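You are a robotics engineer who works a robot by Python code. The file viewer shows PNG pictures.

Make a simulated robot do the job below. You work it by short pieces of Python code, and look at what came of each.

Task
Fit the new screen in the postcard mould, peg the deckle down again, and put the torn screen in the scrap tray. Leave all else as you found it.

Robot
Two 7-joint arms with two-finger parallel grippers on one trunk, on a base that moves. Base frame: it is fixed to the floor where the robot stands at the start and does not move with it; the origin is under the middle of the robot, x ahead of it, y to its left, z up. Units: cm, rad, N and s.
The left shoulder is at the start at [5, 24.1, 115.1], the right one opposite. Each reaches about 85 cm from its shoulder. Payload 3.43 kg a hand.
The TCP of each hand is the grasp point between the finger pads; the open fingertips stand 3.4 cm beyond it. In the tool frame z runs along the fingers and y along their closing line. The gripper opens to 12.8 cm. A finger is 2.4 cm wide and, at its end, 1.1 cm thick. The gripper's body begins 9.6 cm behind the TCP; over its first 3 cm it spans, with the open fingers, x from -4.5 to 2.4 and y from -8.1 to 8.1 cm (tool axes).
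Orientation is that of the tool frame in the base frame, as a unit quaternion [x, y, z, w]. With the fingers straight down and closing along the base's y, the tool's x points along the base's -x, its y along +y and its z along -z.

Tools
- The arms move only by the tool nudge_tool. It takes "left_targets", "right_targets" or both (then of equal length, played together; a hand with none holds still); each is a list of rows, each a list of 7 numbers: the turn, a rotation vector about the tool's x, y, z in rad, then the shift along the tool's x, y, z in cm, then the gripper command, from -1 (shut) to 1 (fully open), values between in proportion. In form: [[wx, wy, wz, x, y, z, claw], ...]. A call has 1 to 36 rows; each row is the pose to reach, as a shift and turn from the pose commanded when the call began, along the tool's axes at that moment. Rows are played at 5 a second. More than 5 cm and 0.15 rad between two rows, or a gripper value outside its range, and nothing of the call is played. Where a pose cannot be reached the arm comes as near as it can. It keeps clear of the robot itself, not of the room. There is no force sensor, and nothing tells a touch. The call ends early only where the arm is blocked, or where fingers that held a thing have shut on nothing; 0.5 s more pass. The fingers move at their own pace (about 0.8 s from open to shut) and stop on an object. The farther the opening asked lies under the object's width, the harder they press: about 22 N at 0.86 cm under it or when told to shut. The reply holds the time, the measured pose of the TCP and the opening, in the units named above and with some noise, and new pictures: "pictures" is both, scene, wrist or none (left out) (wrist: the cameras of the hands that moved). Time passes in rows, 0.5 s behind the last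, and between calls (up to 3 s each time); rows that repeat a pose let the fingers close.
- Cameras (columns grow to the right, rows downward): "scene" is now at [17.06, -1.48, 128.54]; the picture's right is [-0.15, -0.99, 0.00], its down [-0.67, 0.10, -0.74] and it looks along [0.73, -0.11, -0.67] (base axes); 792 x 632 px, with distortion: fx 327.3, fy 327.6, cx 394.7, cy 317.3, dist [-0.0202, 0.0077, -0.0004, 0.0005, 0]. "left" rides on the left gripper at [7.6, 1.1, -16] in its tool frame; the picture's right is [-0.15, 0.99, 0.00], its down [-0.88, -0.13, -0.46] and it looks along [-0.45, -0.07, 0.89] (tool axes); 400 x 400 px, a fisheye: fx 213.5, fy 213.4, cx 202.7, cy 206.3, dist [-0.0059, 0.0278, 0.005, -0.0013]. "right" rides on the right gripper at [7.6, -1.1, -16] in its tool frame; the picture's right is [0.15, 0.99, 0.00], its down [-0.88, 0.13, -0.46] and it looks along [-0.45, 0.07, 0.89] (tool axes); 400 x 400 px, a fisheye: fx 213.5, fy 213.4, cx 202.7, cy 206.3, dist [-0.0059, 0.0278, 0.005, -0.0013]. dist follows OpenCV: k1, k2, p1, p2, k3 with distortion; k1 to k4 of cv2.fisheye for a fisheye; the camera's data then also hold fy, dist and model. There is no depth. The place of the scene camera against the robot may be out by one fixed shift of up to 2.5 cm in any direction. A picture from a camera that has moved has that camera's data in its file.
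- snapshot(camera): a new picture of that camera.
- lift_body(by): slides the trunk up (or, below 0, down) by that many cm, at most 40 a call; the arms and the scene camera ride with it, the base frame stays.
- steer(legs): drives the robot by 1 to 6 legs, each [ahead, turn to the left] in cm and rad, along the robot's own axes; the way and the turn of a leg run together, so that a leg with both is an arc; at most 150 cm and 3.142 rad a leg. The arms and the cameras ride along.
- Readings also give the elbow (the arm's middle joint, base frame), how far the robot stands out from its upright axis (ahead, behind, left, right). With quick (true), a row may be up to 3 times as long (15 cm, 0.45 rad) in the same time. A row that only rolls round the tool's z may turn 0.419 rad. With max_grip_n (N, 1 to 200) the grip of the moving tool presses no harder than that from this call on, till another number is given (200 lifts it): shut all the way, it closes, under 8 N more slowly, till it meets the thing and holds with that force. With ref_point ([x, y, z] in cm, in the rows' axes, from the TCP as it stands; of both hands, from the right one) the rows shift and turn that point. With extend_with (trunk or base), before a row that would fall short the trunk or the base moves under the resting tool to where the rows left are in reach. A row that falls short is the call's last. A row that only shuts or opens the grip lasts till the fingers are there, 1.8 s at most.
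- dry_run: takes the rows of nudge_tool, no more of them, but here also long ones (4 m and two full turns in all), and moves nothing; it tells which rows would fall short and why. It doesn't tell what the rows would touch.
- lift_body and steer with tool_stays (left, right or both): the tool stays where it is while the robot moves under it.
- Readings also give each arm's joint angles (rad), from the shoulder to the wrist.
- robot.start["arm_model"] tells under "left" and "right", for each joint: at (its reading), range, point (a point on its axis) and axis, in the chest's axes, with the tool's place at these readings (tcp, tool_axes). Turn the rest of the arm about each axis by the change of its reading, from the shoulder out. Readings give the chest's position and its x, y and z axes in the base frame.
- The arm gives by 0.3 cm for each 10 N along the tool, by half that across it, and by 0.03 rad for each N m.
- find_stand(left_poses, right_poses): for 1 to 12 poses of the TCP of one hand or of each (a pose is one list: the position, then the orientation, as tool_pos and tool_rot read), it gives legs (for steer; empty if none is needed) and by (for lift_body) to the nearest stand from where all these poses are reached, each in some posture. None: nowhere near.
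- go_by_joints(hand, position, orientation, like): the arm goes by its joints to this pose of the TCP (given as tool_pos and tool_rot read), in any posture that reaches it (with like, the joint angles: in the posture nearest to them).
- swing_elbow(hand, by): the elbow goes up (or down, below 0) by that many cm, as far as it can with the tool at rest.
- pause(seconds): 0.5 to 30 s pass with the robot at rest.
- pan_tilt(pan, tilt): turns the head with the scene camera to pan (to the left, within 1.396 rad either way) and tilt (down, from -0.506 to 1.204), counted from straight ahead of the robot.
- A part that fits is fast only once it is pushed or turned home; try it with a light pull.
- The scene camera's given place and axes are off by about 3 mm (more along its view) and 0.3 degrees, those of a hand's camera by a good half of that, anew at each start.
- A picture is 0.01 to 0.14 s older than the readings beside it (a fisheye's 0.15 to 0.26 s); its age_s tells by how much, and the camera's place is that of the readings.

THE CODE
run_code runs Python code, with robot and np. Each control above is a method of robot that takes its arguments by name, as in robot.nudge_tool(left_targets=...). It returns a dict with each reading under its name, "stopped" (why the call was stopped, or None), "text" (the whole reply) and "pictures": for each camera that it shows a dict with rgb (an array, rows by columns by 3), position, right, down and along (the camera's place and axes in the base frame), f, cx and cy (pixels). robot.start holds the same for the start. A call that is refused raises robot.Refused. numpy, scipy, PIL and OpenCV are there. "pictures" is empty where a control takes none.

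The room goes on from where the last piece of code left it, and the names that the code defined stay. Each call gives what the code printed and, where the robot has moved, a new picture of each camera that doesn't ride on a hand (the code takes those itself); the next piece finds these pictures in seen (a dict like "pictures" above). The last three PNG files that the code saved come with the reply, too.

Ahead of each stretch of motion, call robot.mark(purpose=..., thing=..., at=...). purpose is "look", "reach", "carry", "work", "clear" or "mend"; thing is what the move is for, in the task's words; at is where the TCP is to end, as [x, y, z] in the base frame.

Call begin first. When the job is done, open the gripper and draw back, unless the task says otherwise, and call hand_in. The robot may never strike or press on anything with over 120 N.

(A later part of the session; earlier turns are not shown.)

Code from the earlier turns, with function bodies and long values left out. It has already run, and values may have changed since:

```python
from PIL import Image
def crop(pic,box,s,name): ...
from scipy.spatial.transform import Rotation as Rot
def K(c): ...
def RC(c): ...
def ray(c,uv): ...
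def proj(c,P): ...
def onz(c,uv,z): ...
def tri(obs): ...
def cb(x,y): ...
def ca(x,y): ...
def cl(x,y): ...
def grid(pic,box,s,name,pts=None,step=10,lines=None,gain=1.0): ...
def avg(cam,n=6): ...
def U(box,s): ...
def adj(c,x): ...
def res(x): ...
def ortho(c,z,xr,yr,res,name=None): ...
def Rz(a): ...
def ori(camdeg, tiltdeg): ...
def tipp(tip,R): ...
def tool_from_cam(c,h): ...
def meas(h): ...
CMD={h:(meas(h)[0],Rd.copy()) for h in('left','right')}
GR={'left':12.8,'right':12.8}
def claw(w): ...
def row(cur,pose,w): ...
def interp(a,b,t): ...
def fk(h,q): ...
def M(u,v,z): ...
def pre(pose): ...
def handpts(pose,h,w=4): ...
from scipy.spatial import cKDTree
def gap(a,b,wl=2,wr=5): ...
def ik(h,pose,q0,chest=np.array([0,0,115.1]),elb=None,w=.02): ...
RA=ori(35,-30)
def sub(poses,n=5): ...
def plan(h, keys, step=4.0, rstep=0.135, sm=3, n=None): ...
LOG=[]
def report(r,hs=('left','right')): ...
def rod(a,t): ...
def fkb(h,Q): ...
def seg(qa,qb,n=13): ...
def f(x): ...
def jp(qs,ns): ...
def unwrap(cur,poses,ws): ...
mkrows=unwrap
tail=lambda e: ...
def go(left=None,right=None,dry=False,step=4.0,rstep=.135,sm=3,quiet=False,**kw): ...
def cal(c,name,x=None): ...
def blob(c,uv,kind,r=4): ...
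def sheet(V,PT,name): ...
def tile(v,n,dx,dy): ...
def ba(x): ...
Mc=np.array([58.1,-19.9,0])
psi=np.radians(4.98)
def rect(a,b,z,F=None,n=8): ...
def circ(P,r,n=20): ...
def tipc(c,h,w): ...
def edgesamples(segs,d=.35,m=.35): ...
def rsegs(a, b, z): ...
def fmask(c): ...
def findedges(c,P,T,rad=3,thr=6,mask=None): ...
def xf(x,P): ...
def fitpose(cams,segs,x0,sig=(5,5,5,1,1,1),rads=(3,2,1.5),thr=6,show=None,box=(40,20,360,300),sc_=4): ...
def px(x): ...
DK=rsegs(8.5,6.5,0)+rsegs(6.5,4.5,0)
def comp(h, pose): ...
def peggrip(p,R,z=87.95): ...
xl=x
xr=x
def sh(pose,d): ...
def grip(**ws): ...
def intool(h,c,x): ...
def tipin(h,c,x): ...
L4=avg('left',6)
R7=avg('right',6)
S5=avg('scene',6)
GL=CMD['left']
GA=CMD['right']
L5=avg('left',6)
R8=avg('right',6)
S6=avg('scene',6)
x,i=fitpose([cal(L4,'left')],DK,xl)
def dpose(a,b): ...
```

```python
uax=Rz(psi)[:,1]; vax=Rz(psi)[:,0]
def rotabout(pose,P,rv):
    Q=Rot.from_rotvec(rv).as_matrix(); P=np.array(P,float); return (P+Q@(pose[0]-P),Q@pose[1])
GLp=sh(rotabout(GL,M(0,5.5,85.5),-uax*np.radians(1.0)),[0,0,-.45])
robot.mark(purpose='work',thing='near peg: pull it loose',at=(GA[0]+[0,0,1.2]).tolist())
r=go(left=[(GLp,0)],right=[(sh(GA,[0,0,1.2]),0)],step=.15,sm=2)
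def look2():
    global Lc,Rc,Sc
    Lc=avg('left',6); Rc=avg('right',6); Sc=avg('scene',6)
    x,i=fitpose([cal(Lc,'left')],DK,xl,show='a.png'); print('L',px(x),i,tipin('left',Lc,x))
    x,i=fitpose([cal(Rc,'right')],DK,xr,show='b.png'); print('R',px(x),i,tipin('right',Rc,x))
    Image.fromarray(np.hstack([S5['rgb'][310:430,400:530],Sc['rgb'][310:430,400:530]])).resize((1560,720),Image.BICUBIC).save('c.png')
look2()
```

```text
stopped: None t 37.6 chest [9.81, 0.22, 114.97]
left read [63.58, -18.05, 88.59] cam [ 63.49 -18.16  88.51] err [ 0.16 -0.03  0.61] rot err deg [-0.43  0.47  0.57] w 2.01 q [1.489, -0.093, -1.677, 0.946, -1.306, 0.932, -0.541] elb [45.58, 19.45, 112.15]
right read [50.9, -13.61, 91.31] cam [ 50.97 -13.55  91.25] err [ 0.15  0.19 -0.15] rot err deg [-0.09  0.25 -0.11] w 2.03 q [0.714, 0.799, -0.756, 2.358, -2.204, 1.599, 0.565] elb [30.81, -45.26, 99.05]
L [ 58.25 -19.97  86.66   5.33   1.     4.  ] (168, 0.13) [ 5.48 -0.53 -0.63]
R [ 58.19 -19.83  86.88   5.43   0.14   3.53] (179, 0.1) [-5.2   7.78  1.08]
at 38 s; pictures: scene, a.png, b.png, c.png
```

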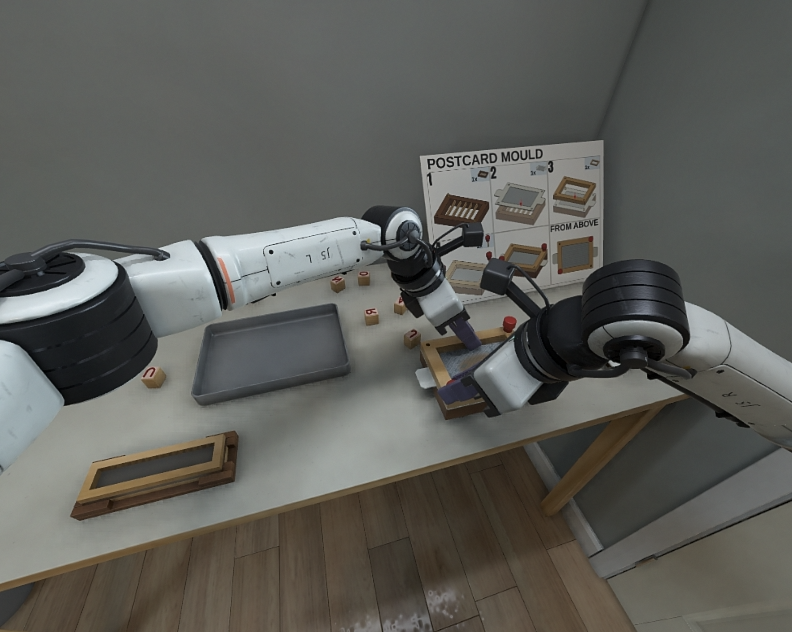

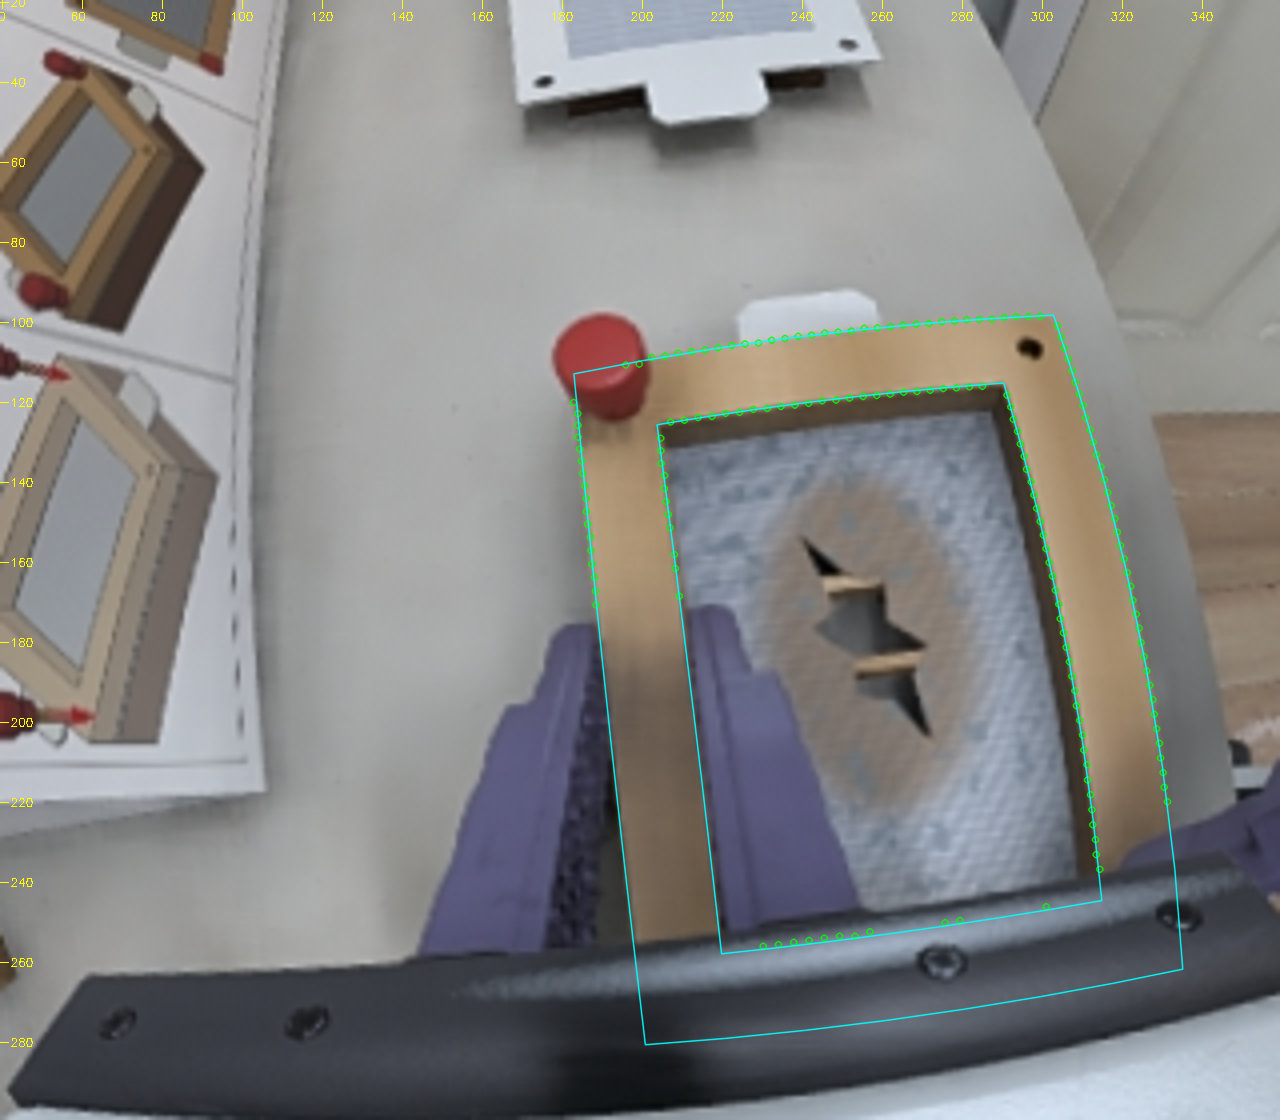

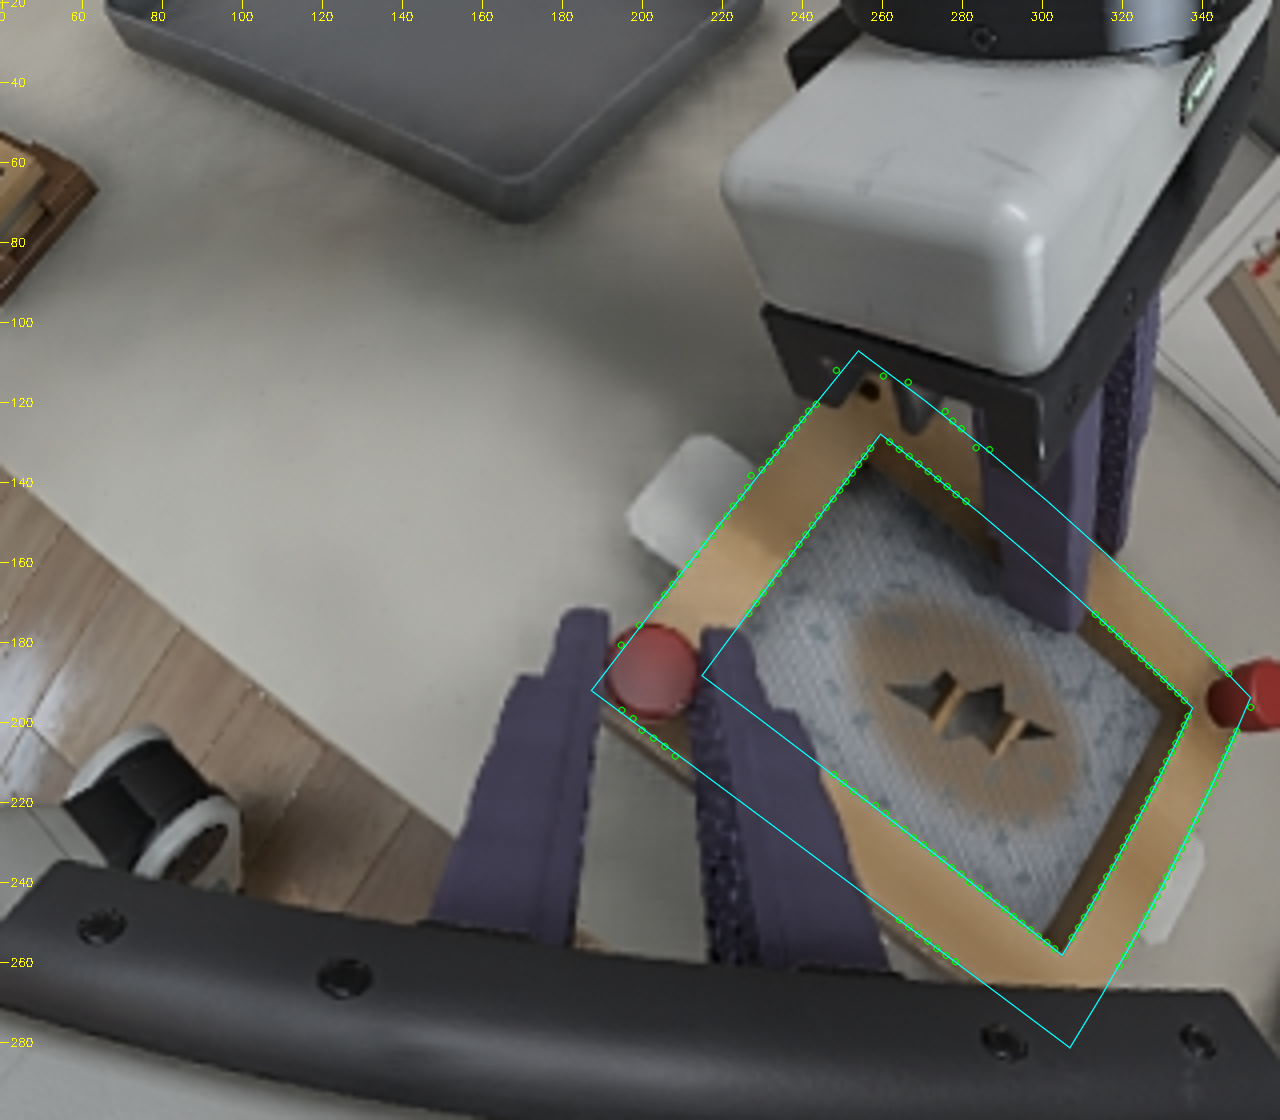

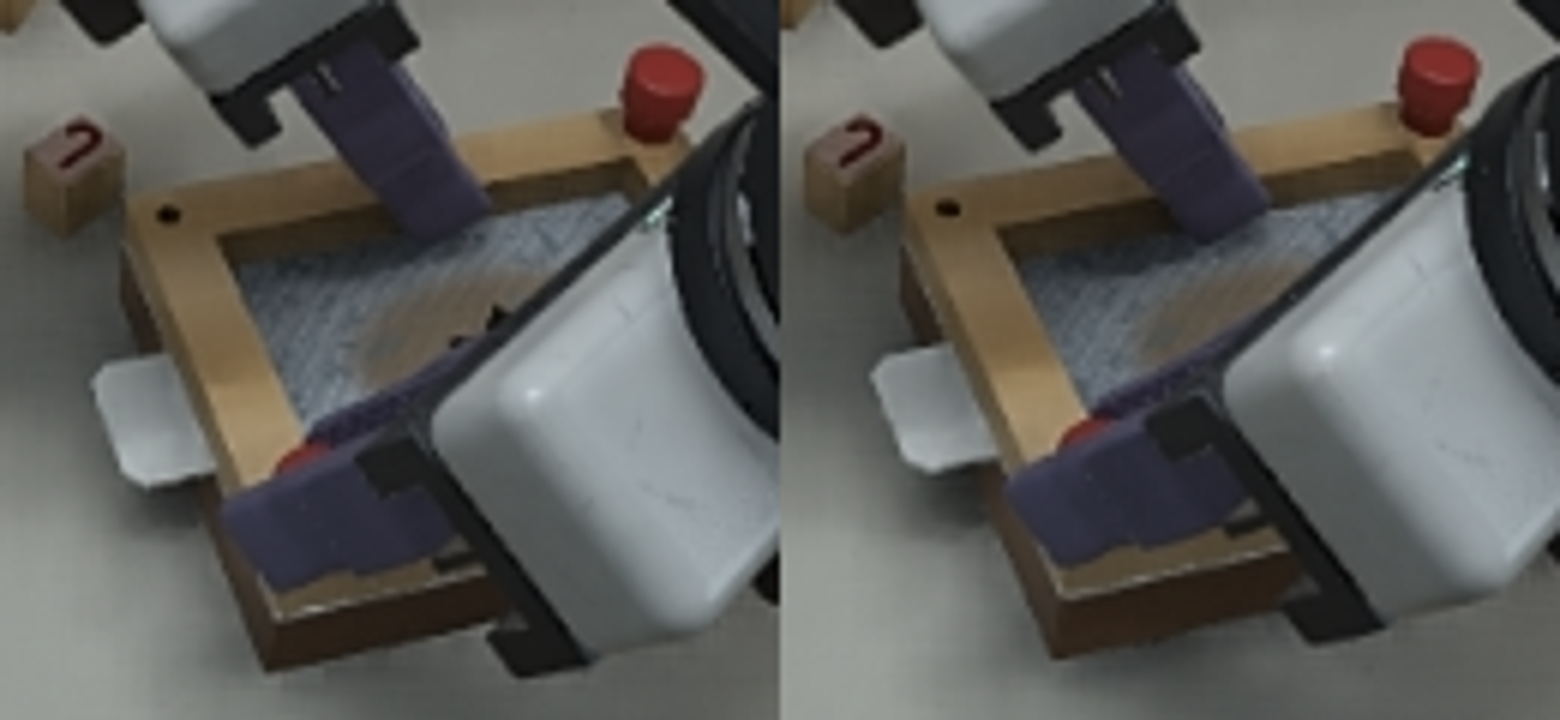

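```python
def corner(P,R): # pose that puts the lowest fingertip corner (tool -x side) at P
    return tipp(np.array(P)+1.2*R[:,0],R)
for cd,ti in[(275,-32),(275,-40),(265,-40),(285,-40),(275,-45)]:
    print(cd,ti,[(v,float(round(min(gap(corner(M(7.5,v,86.3),ori(cd,ti)),sh(GA,[0,0,dz]),0,2.1) for dz in(0,1.5)),1))) for v in(1,0,-.5,-1,-1.5)])
```

```text
275 -32 [(1, 2.3), (0, 1.3), (-0.5, 0.9), (-1, 0.5), (-1.5, 0.4)]
275 -40 [(1, 2.3), (0, 1.3), (-0.5, 0.8), (-1, 0.3), (-1.5, 0.2)]
265 -40 [(1, 2.0), (0, 1.0), (-0.5, 0.5), (-1, 0.2), (-1.5, 0.3)]
285 -40 [(1, 2.6), (0, 1.6), (-0.5, 1.2), (-1, 0.7), (-1.5, 0.4)]
275 -45 [(1, 2.3), (0, 1.3), (-0.5, 0.8), (-1, 0.3), (-1.5, 0.3)]
at 38 s; pictures: none, as the robot has not moved
```

```python
RH=ori(277,-38); hp=corner(M(7.5,-.5,86.3),RH)
A_=handpts(hp,'left',0); B_=handpts(sh(GA,[0,0,1.5]),'right',2.1); print('upper gap',cKDTree(A_[A_[:,2]>92]).query(B_)[0].min(),cKDTree(A_[A_[:,2]>92]+[0,0,3.5]).query(B_)[0].min())
robot.mark(purpose='mend',thing='postcard mould: set it flat again',at=GA[0].tolist())
r=go(left=[(GL,0,.2),(sh(GL,[0,0,.01]),3.2,.005)],right=[(sh(GA,[0,0,.01]),0,.45),(GA,0,.005)],sm=1)
robot.mark(purpose='reach',thing='deckle: hold it down beside the near peg',at=hp[0].tolist())
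r=go(left=[(sh(GL,[0,0,3.2]),3.2),(sh(hp,[0,0,2.2]),0),(sh(hp,[0,0,.25]),0,1)],step=2,sm=2)
look2()
m=meas('left'); print('corner',Rz(-psi)@(m[0]+m[1]@[-1.2,0,3.4]-Mc))
```

```text
upper gap 2.8230843020492338 2.7683680962073143
stopped: None t 39.1 chest [9.82, 0.2, 114.98]
left read [63.42, -18.05, 88.51] cam [ 63.44 -18.19  88.39] err [ 0.06 -0.06  0.04] rot err deg [-0.22 -0.09 -0.14] w 3.26 q [1.484, -0.103, -1.67, 0.922, -1.293, 0.951, -0.567] elb [45.27, 18.99, 112.1]
right read [51.03, -13.6, 90.34] cam [ 50.91 -13.53  90.36] err [0.09 0.21 0.15] rot err deg [-0.01 -0.12 -0.17] w 2.03 q [0.688, 0.806, -0.766, 2.361, -2.238, 1.571, 0.562] elb [30.63, -45.69, 98.68]
stopped: None t 41.5 chest [9.82, 0.2, 114.98]
left read [56.73, -11.22, 89.95] cam [ 56.79 -11.39  89.88] err [-0.02 -0.06 -0.09] rot err deg [ 0.18 -0.22 -0.41] w 0.01 q [1.543, 0.284, -1.735, 1.574, -1.457, 0.75, -0.23] elb [45.07, 31.09, 113.86]
L [ 58.07 -19.89  85.98   5.18   0.26  -0.26] (225, 0.12) [-0.43  6.5   1.19]
R [ 58.05 -19.83  86.39   5.03  -0.28   0.04] (191, 0.12) [-5.08  7.75  1.07]
corner [-0.52  7.45 86.46]
at 42 s; pictures: scene, a.png, b.png, c.png
```

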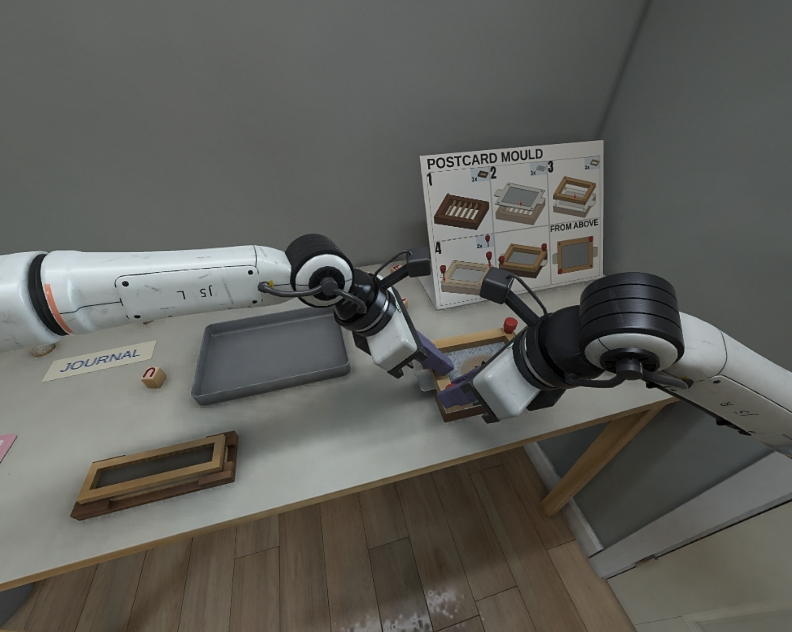

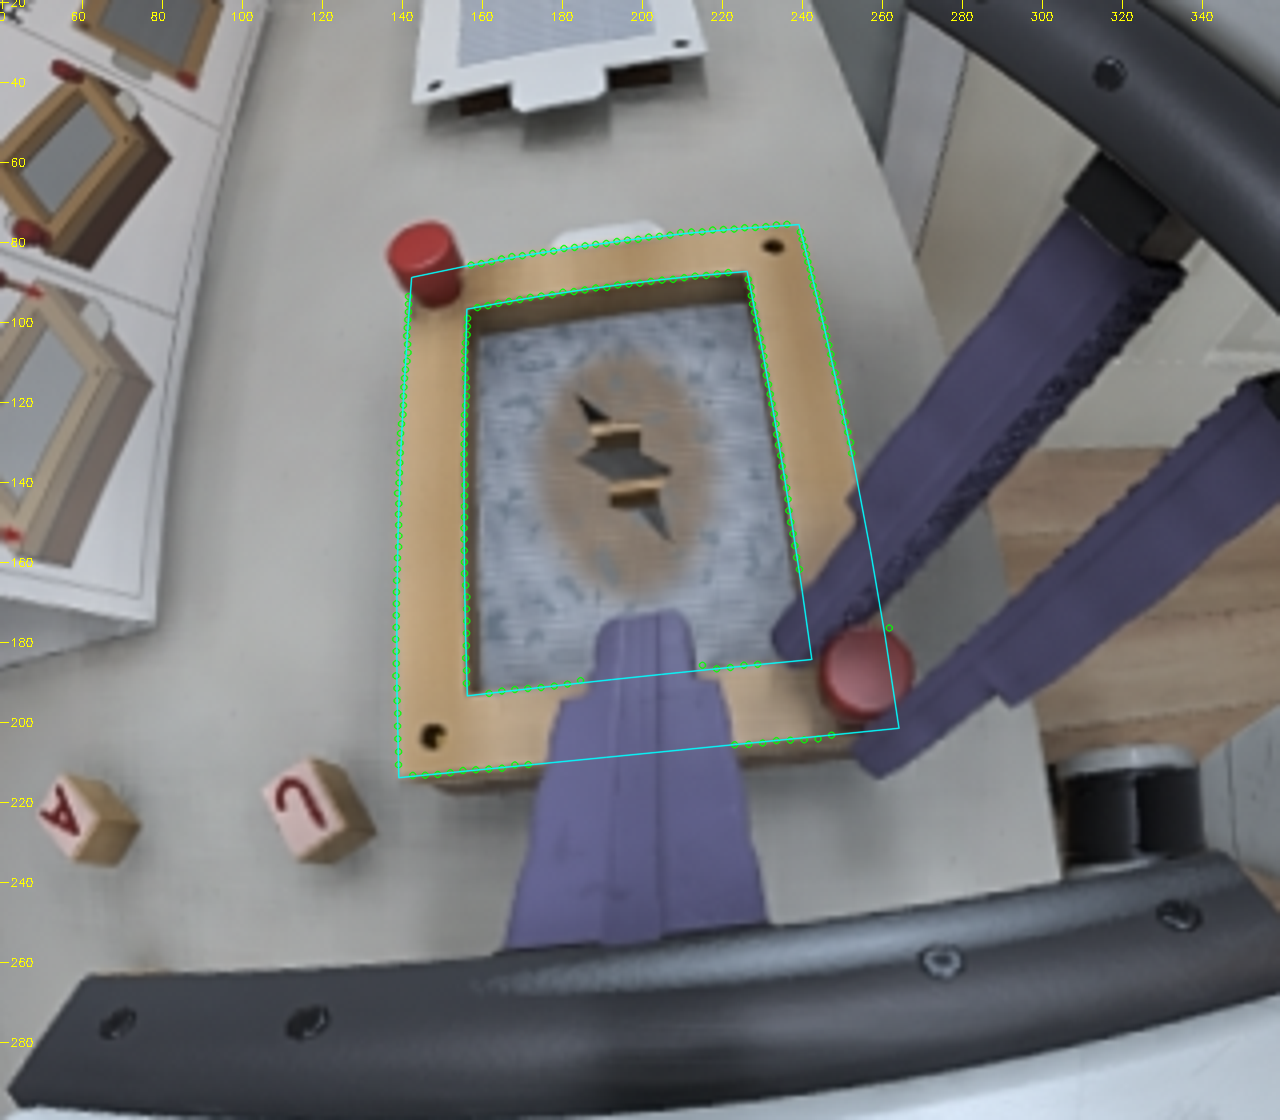

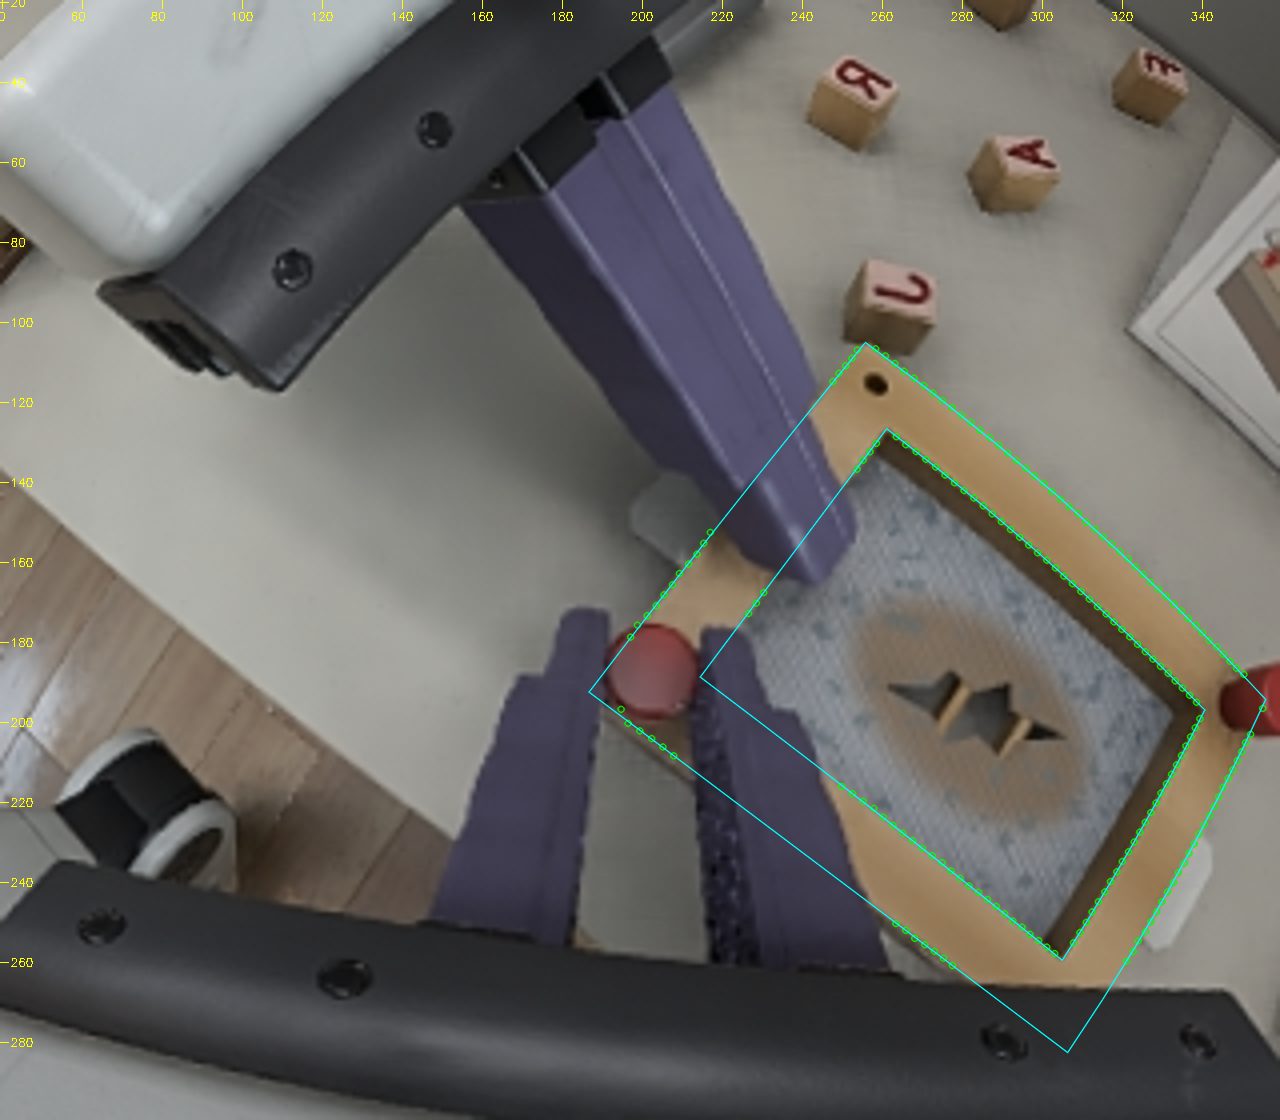

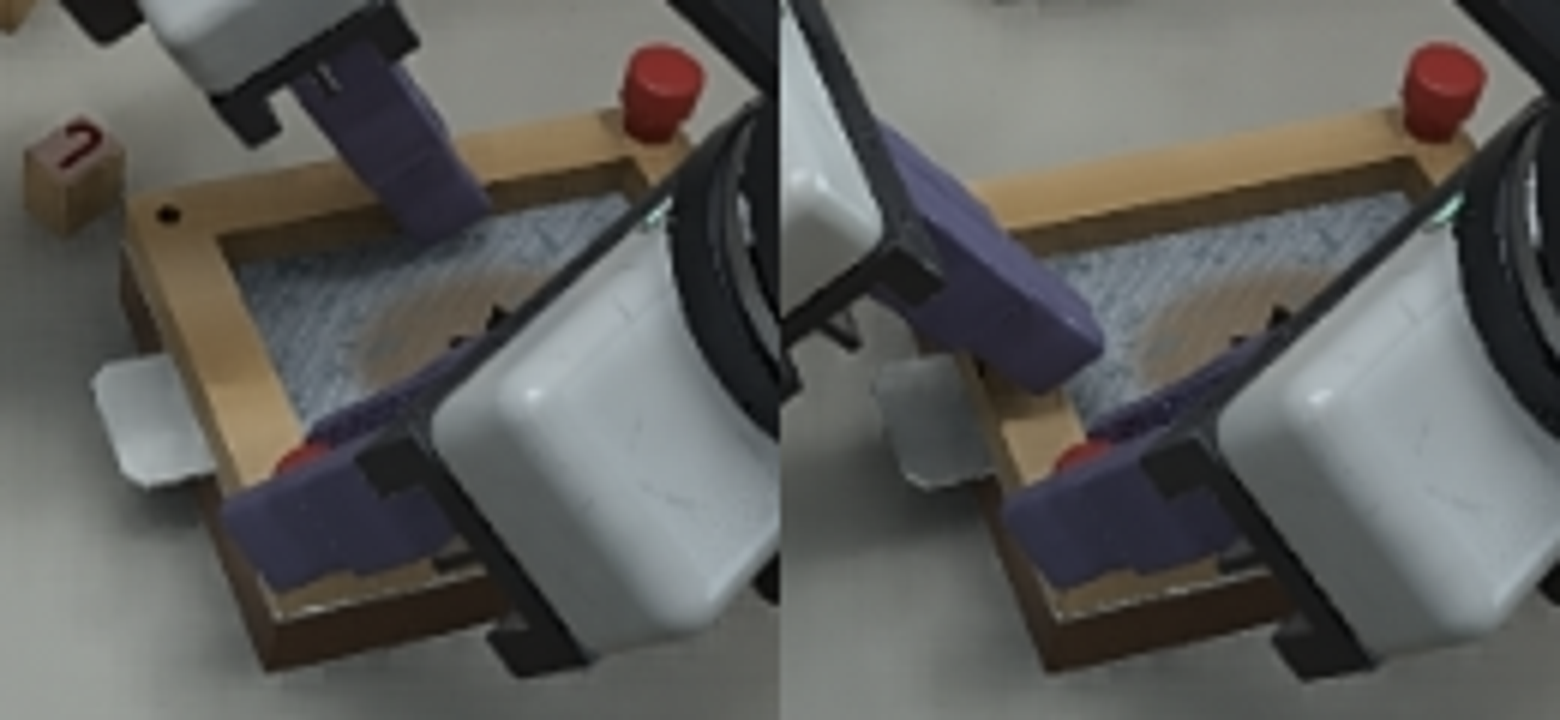

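```python
H0=CMD['left']; H1=sh(H0,-.5*vax+[0,0,-.25]); H2=sh(H1,-.1*uax+[0,0,-.8])
robot.mark(purpose='work',thing='near peg: hold the deckle down and pull the peg loose',at=(GA[0]+[0,0,1.3]).tolist())
lr=mkrows(H0,[H1,interp(H1,H2,.5)]+[H2]*6,0); rr=mkrows(GA,[GA]*2+[sh(GA,[0,0,z]) for z in(.1,.35,.6,.85,1.1,1.3)],0)
r=robot.nudge_tool(left_targets=lr,right_targets=rr); CMD['left']=H2; CMD['right']=sh(GA,[0,0,1.3]); report(r); look2()
```

```text
stopped: None t 43.6 chest [9.76, 0.22, 114.99]
left read [56.26, -11.38, 89.69] cam [ 56.36 -11.47  89.68] err [0.04 0.01 0.76] rot err deg [-0.18 -0.39 -0.3 ] w 0.01 q [1.538, 0.288, -1.742, 1.593, -1.48, 0.733, -0.208] elb [45.11, 30.92, 113.58]
right read [50.79, -13.65, 91.81] cam [ 50.86 -13.59  91.86] err [0.04 0.15 0.35] rot err deg [-0.3  -0.09 -0.15] w 2.03 q [0.726, 0.796, -0.752, 2.367, -2.199, 1.613, 0.572] elb [31.05, -45.39, 99.19]
L [ 58.21 -19.88  86.25   5.47   0.22  -0.27] (225, 0.12) [-0.97  6.45  0.74]
R [ 58.07 -19.87  86.66   5.2   -0.3   -0.05] (187, 0.11) [-5.13  7.74  2.29]
at 44 s; pictures: scene, a.png, b.png, c.png
```

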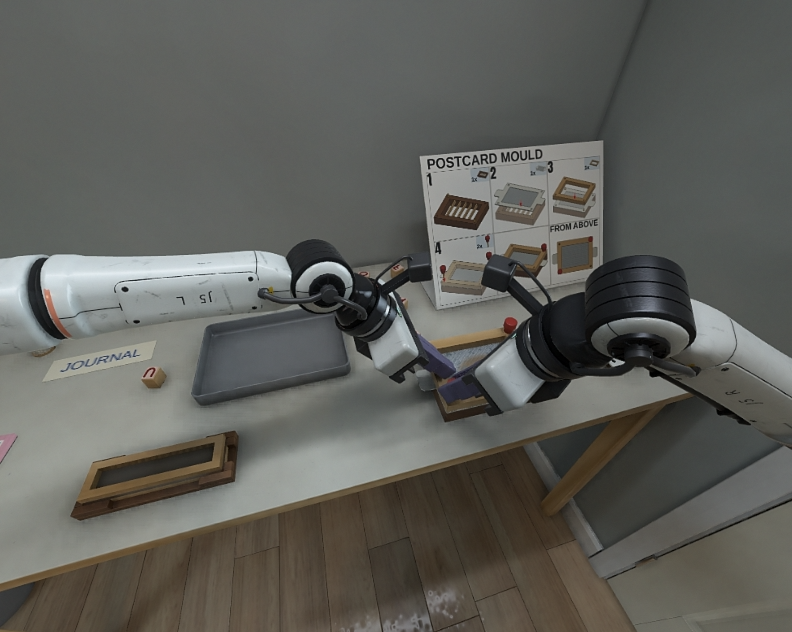

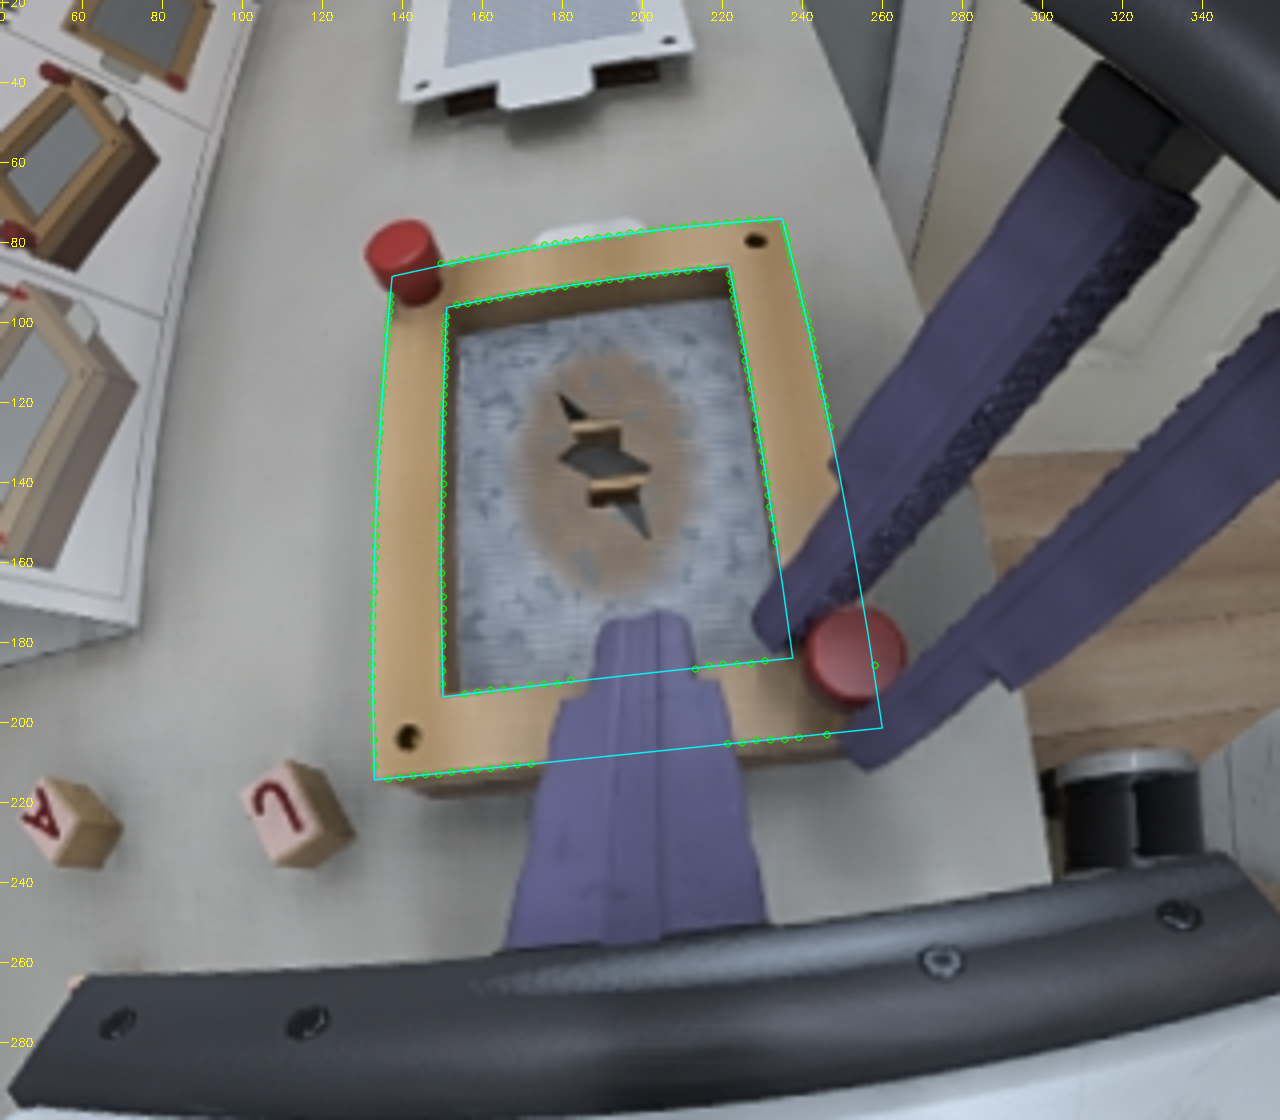

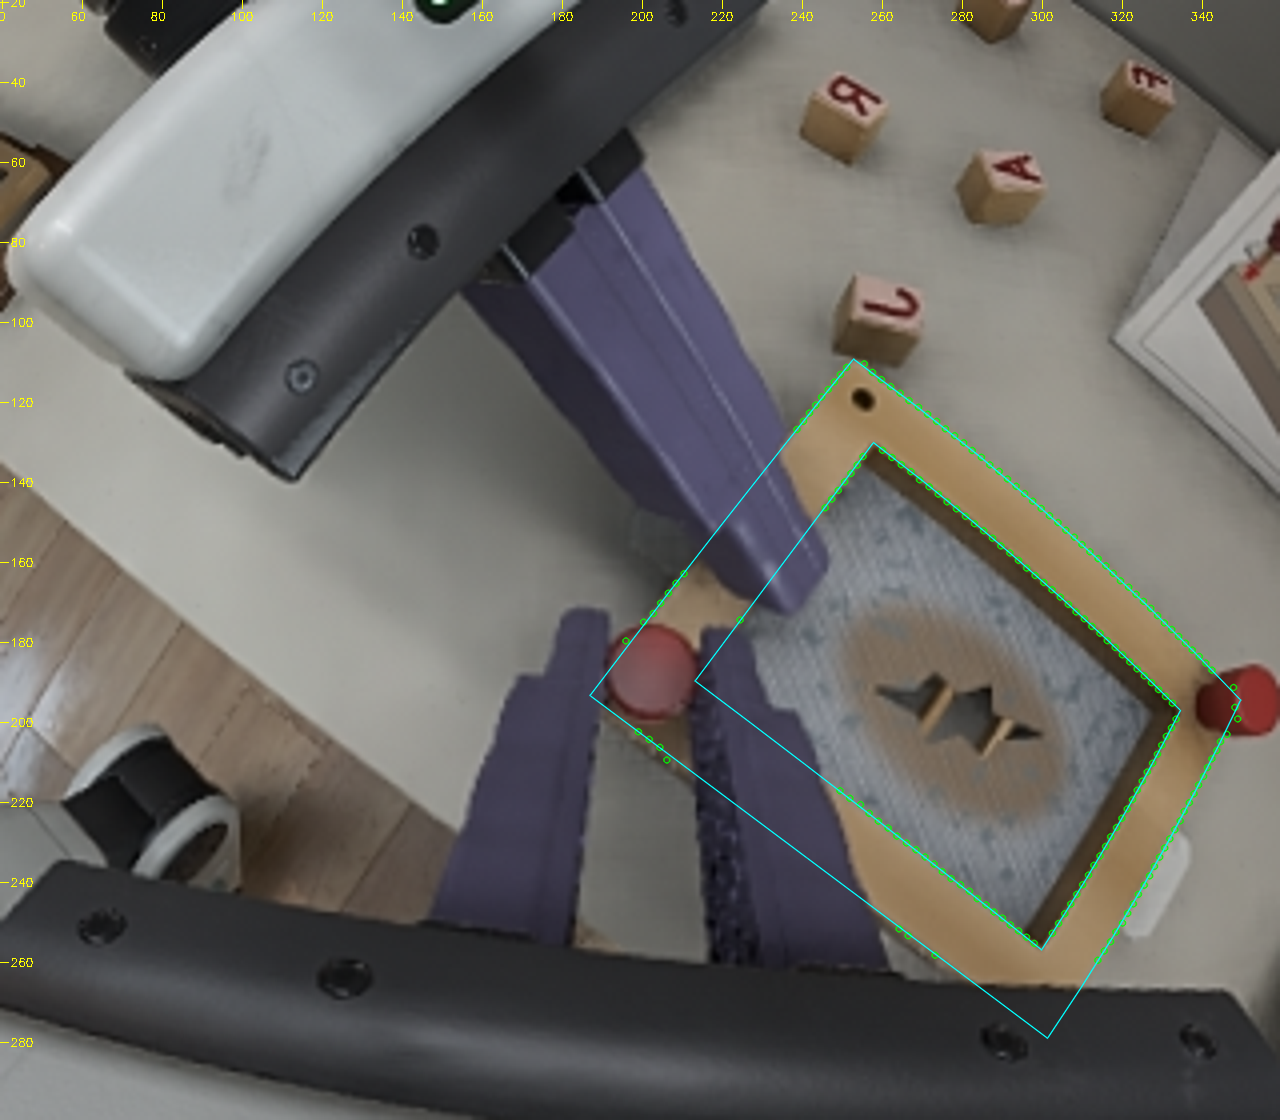

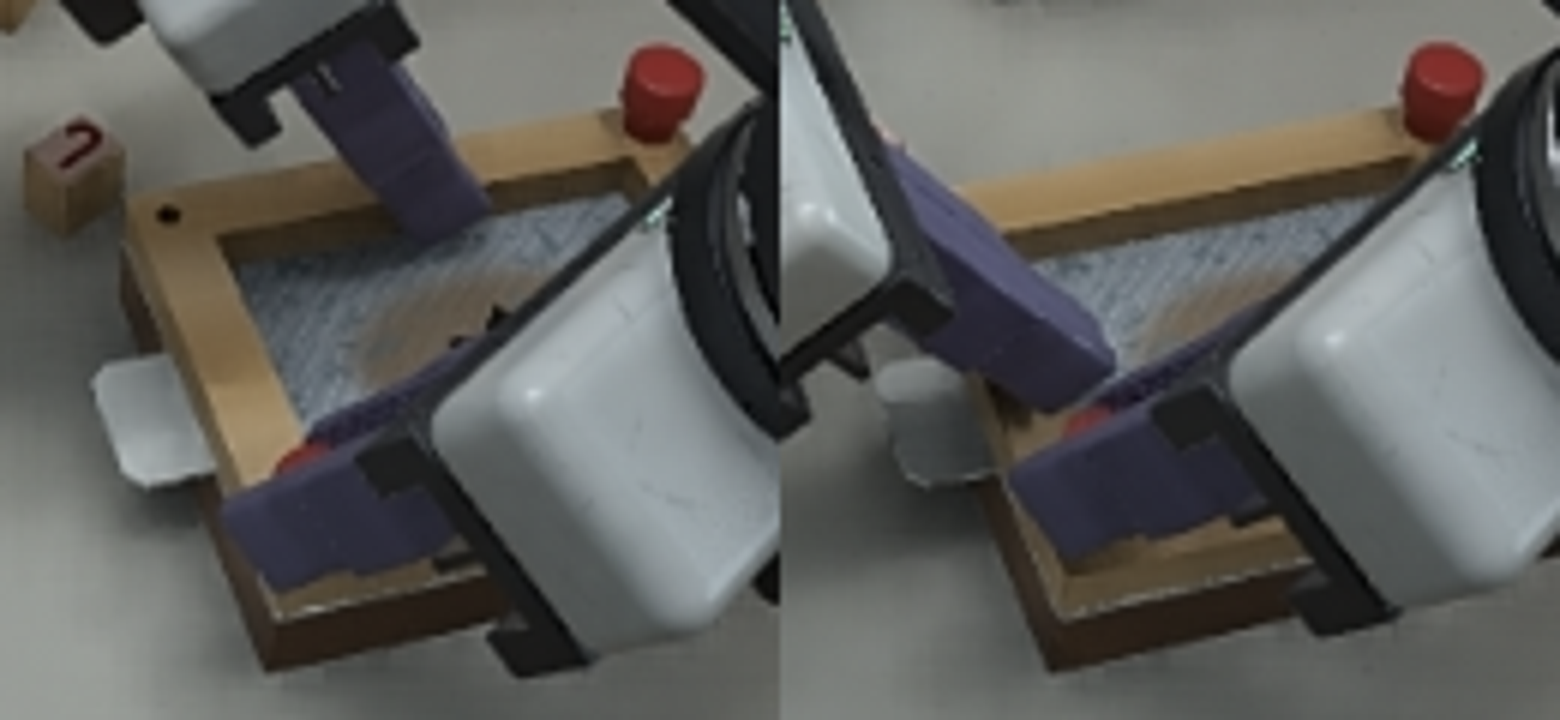

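```python
robot.mark(purpose='clear',thing='near peg: leave it loose in the deckle',at=(GA[0]+[0,0,.9]).tolist())
r=go(right=[(sh(GA,[0,0,.9]),0,.4),(sh(GA,[0,0,.89]),3.6,.011)],sm=1); look2()
grid(Lc,(215,150,295,225),12,'a.png')
```

```text
stopped: None t 44.4 chest [9.74, -0.03, 115.03]
right read [50.89, -13.51, 91.19] cam [ 50.8  -13.55  91.15] err [-0.01  0.19  0.05] rot err deg [-0.32 -0.12 -0.2 ] w 3.53 q [0.71, 0.798, -0.763, 2.365, -2.22, 1.597, 0.569] elb [30.5, -45.4, 98.81]
L [ 58.2  -19.88  86.23   5.45   0.23  -0.27] (226, 0.13) [-0.97  6.45  0.75]
R [ 58.03 -19.94  86.34   5.26  -0.15  -0.  ] (181, 0.04) [-5.13  7.85  1.88]
at 44 s; pictures: scene, b.png, c.png, a.png
```

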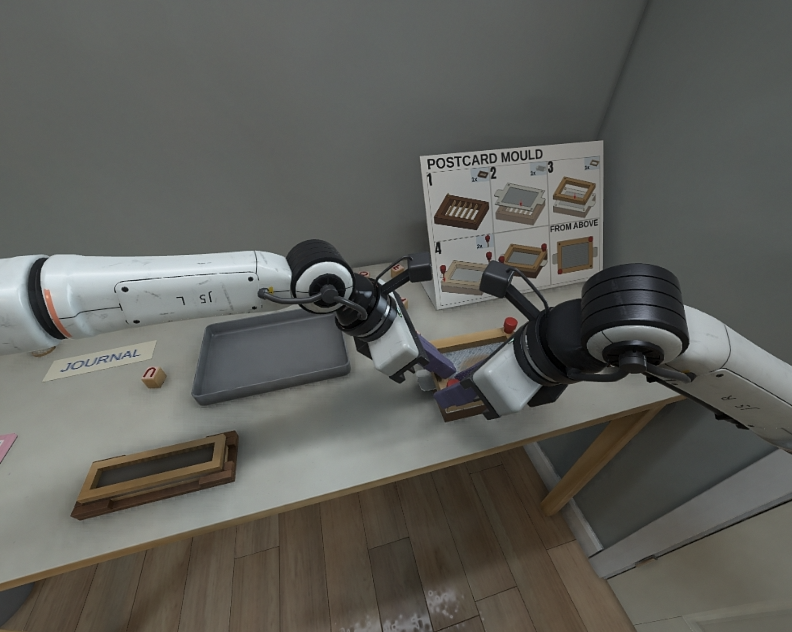

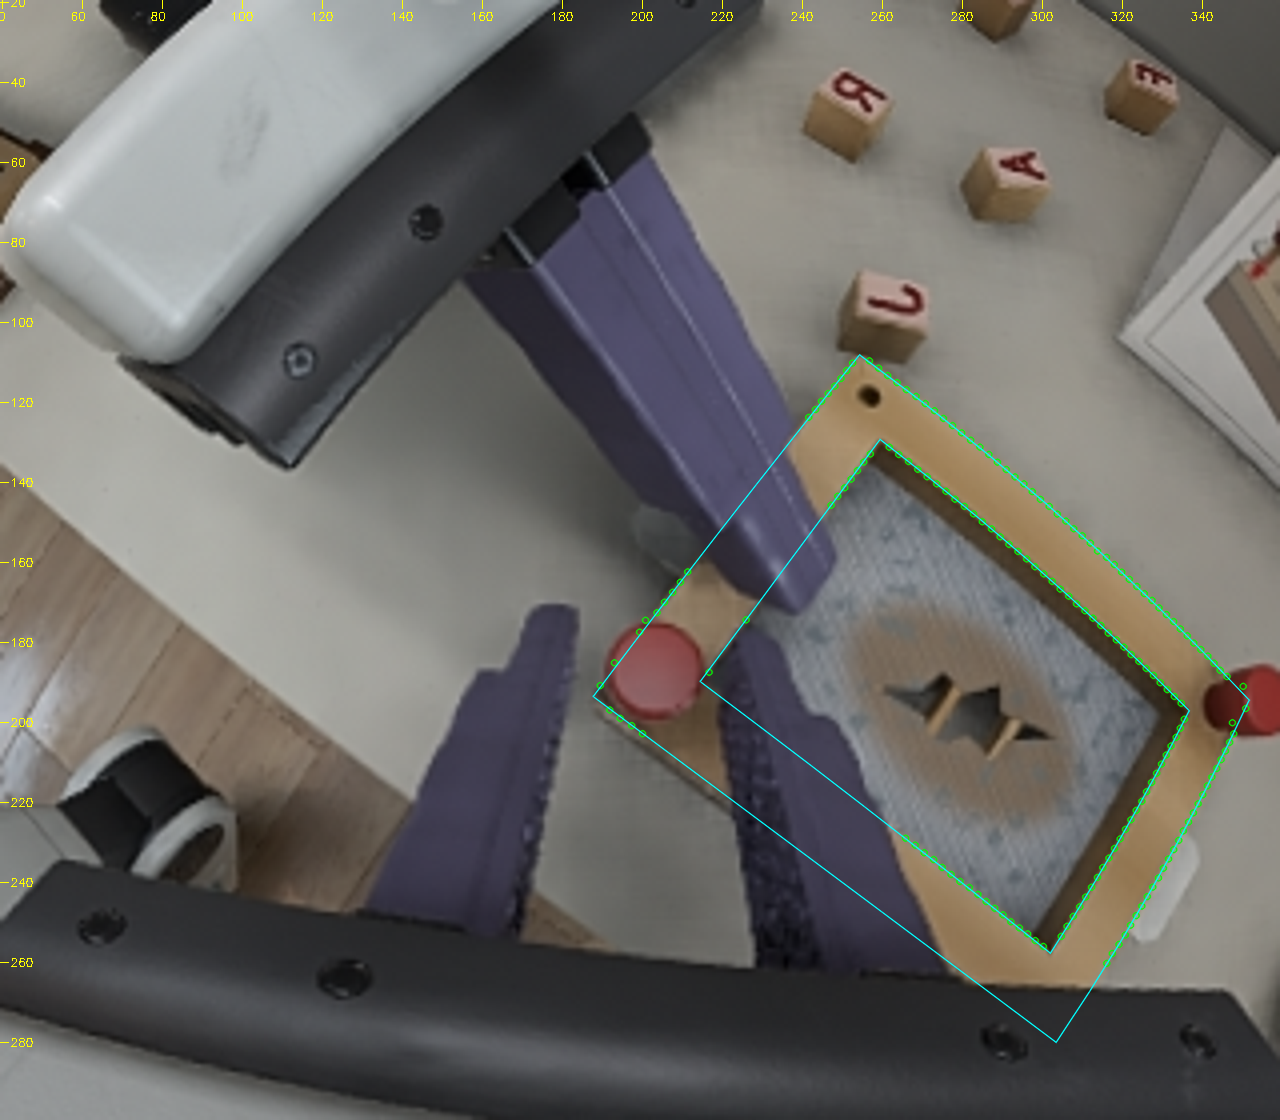

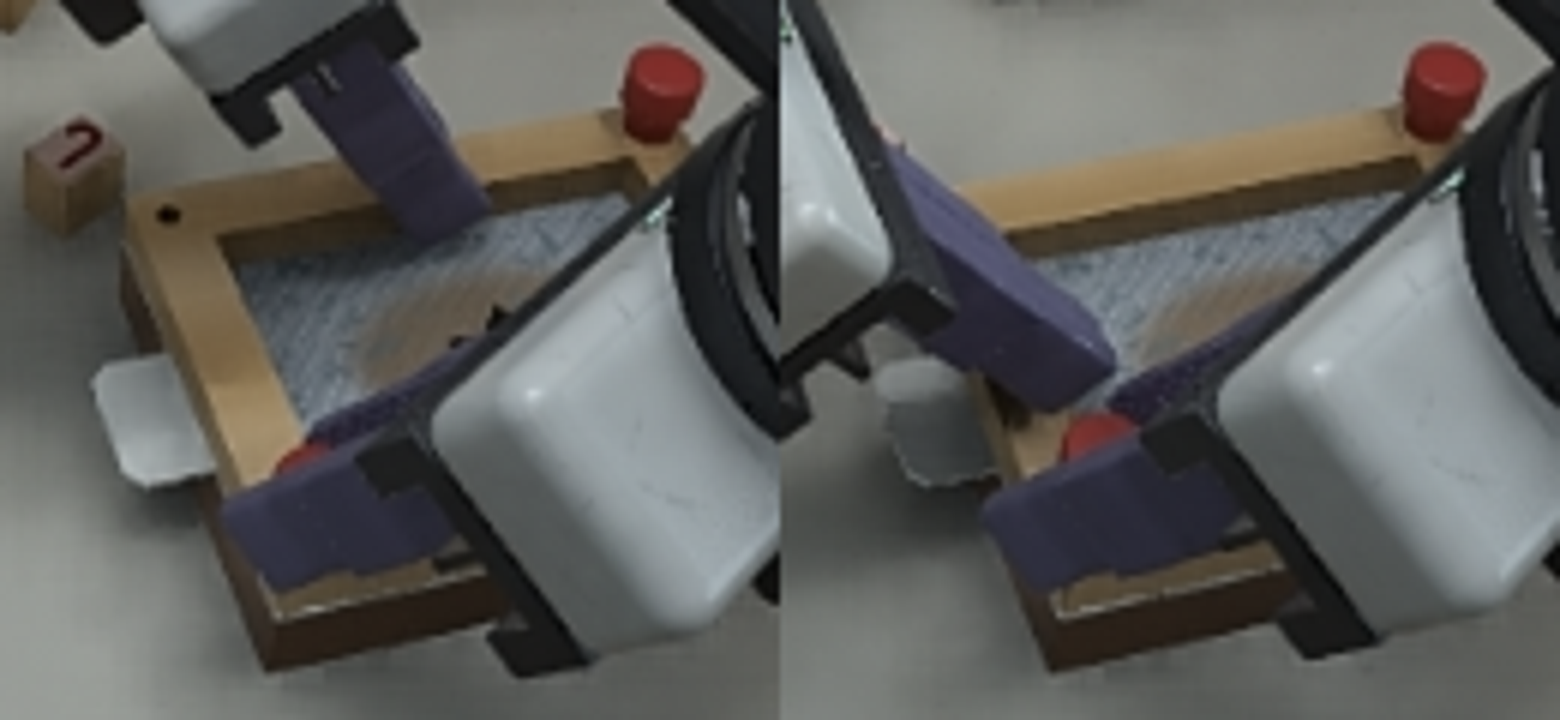

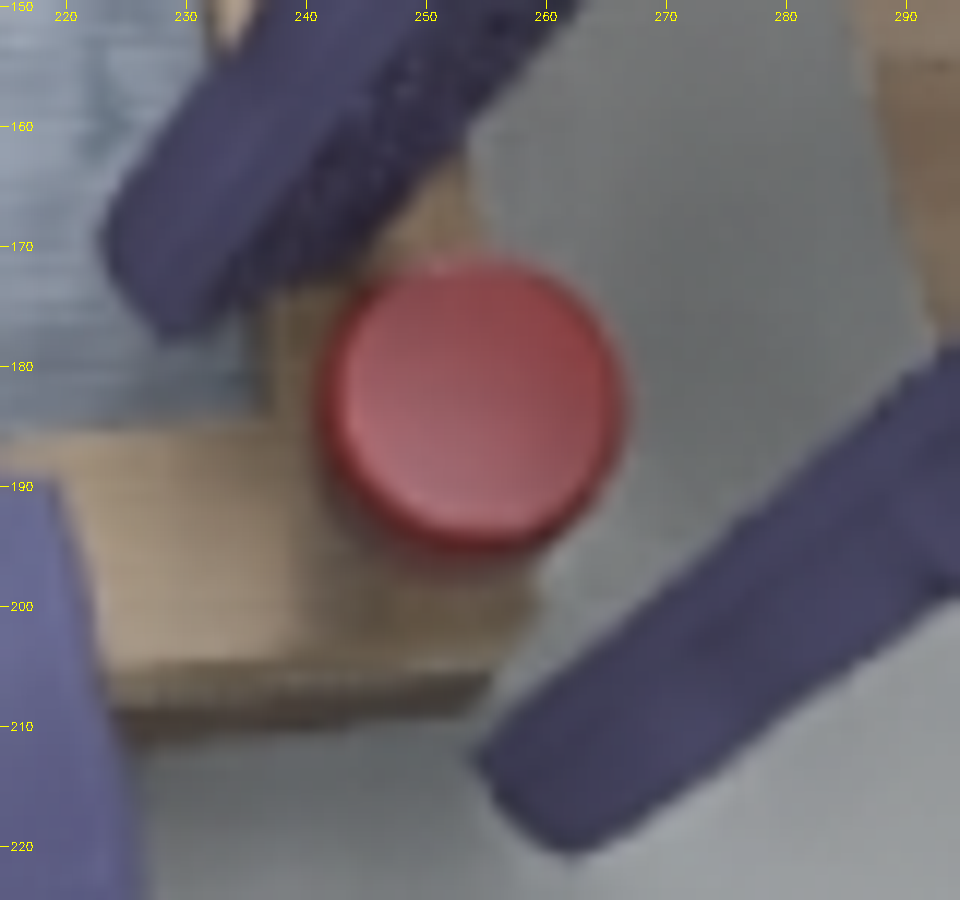

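```python
Sa=avg('scene',6)
robot.mark(purpose='work',thing='near peg: pull it free of the mould',at=(GA[0]+[0,0,1.8]).tolist())
rr=mkrows(CMD['right'],[CMD['right']]+[sh(GA,[0,0,z]) for z in(1.2,1.55,1.8,1.8)],[0,0,0,0,3.6])
r=robot.nudge_tool(right_targets=rr); CMD['right']=sh(GA,[0,0,1.8]); report(r); look2()
Image.fromarray(np.hstack([c['rgb'][360:420,425:475] for c in(S5,Sa,Sc)])).resize((1500,600),Image.BICUBIC).save('c.png')
```

```text
stopped: None t 46.4 chest [9.75, -0.03, 115.04]
left read [56.26, -11.38, 89.69] cam [ 56.36 -11.46  89.67] err [0.04 0.02 0.75] rot err deg [-0.22 -0.41 -0.3 ] w 0.01 q [1.538, 0.288, -1.742, 1.595, -1.482, 0.731, -0.208] elb [45.11, 30.92, 113.58]
right read [50.78, -13.55, 92.24] cam [ 50.8  -13.62  92.09] err [-0.02  0.12  0.08] rot err deg [ 0.01 -0.23 -0.1 ] w 3.53 q [0.728, 0.799, -0.744, 2.372, -2.189, 1.613, 0.574] elb [30.76, -45.33, 98.87]
L [ 58.2  -19.88  86.24   5.48   0.31  -0.2 ] (224, 0.13) [-0.96  6.45  0.73]
R [ 58.06 -19.97  86.39   5.27  -0.24  -0.01] (181, 0.11) [-5.16  7.83  2.79]
at 46 s; pictures: scene, a.png, b.png, c.png
```

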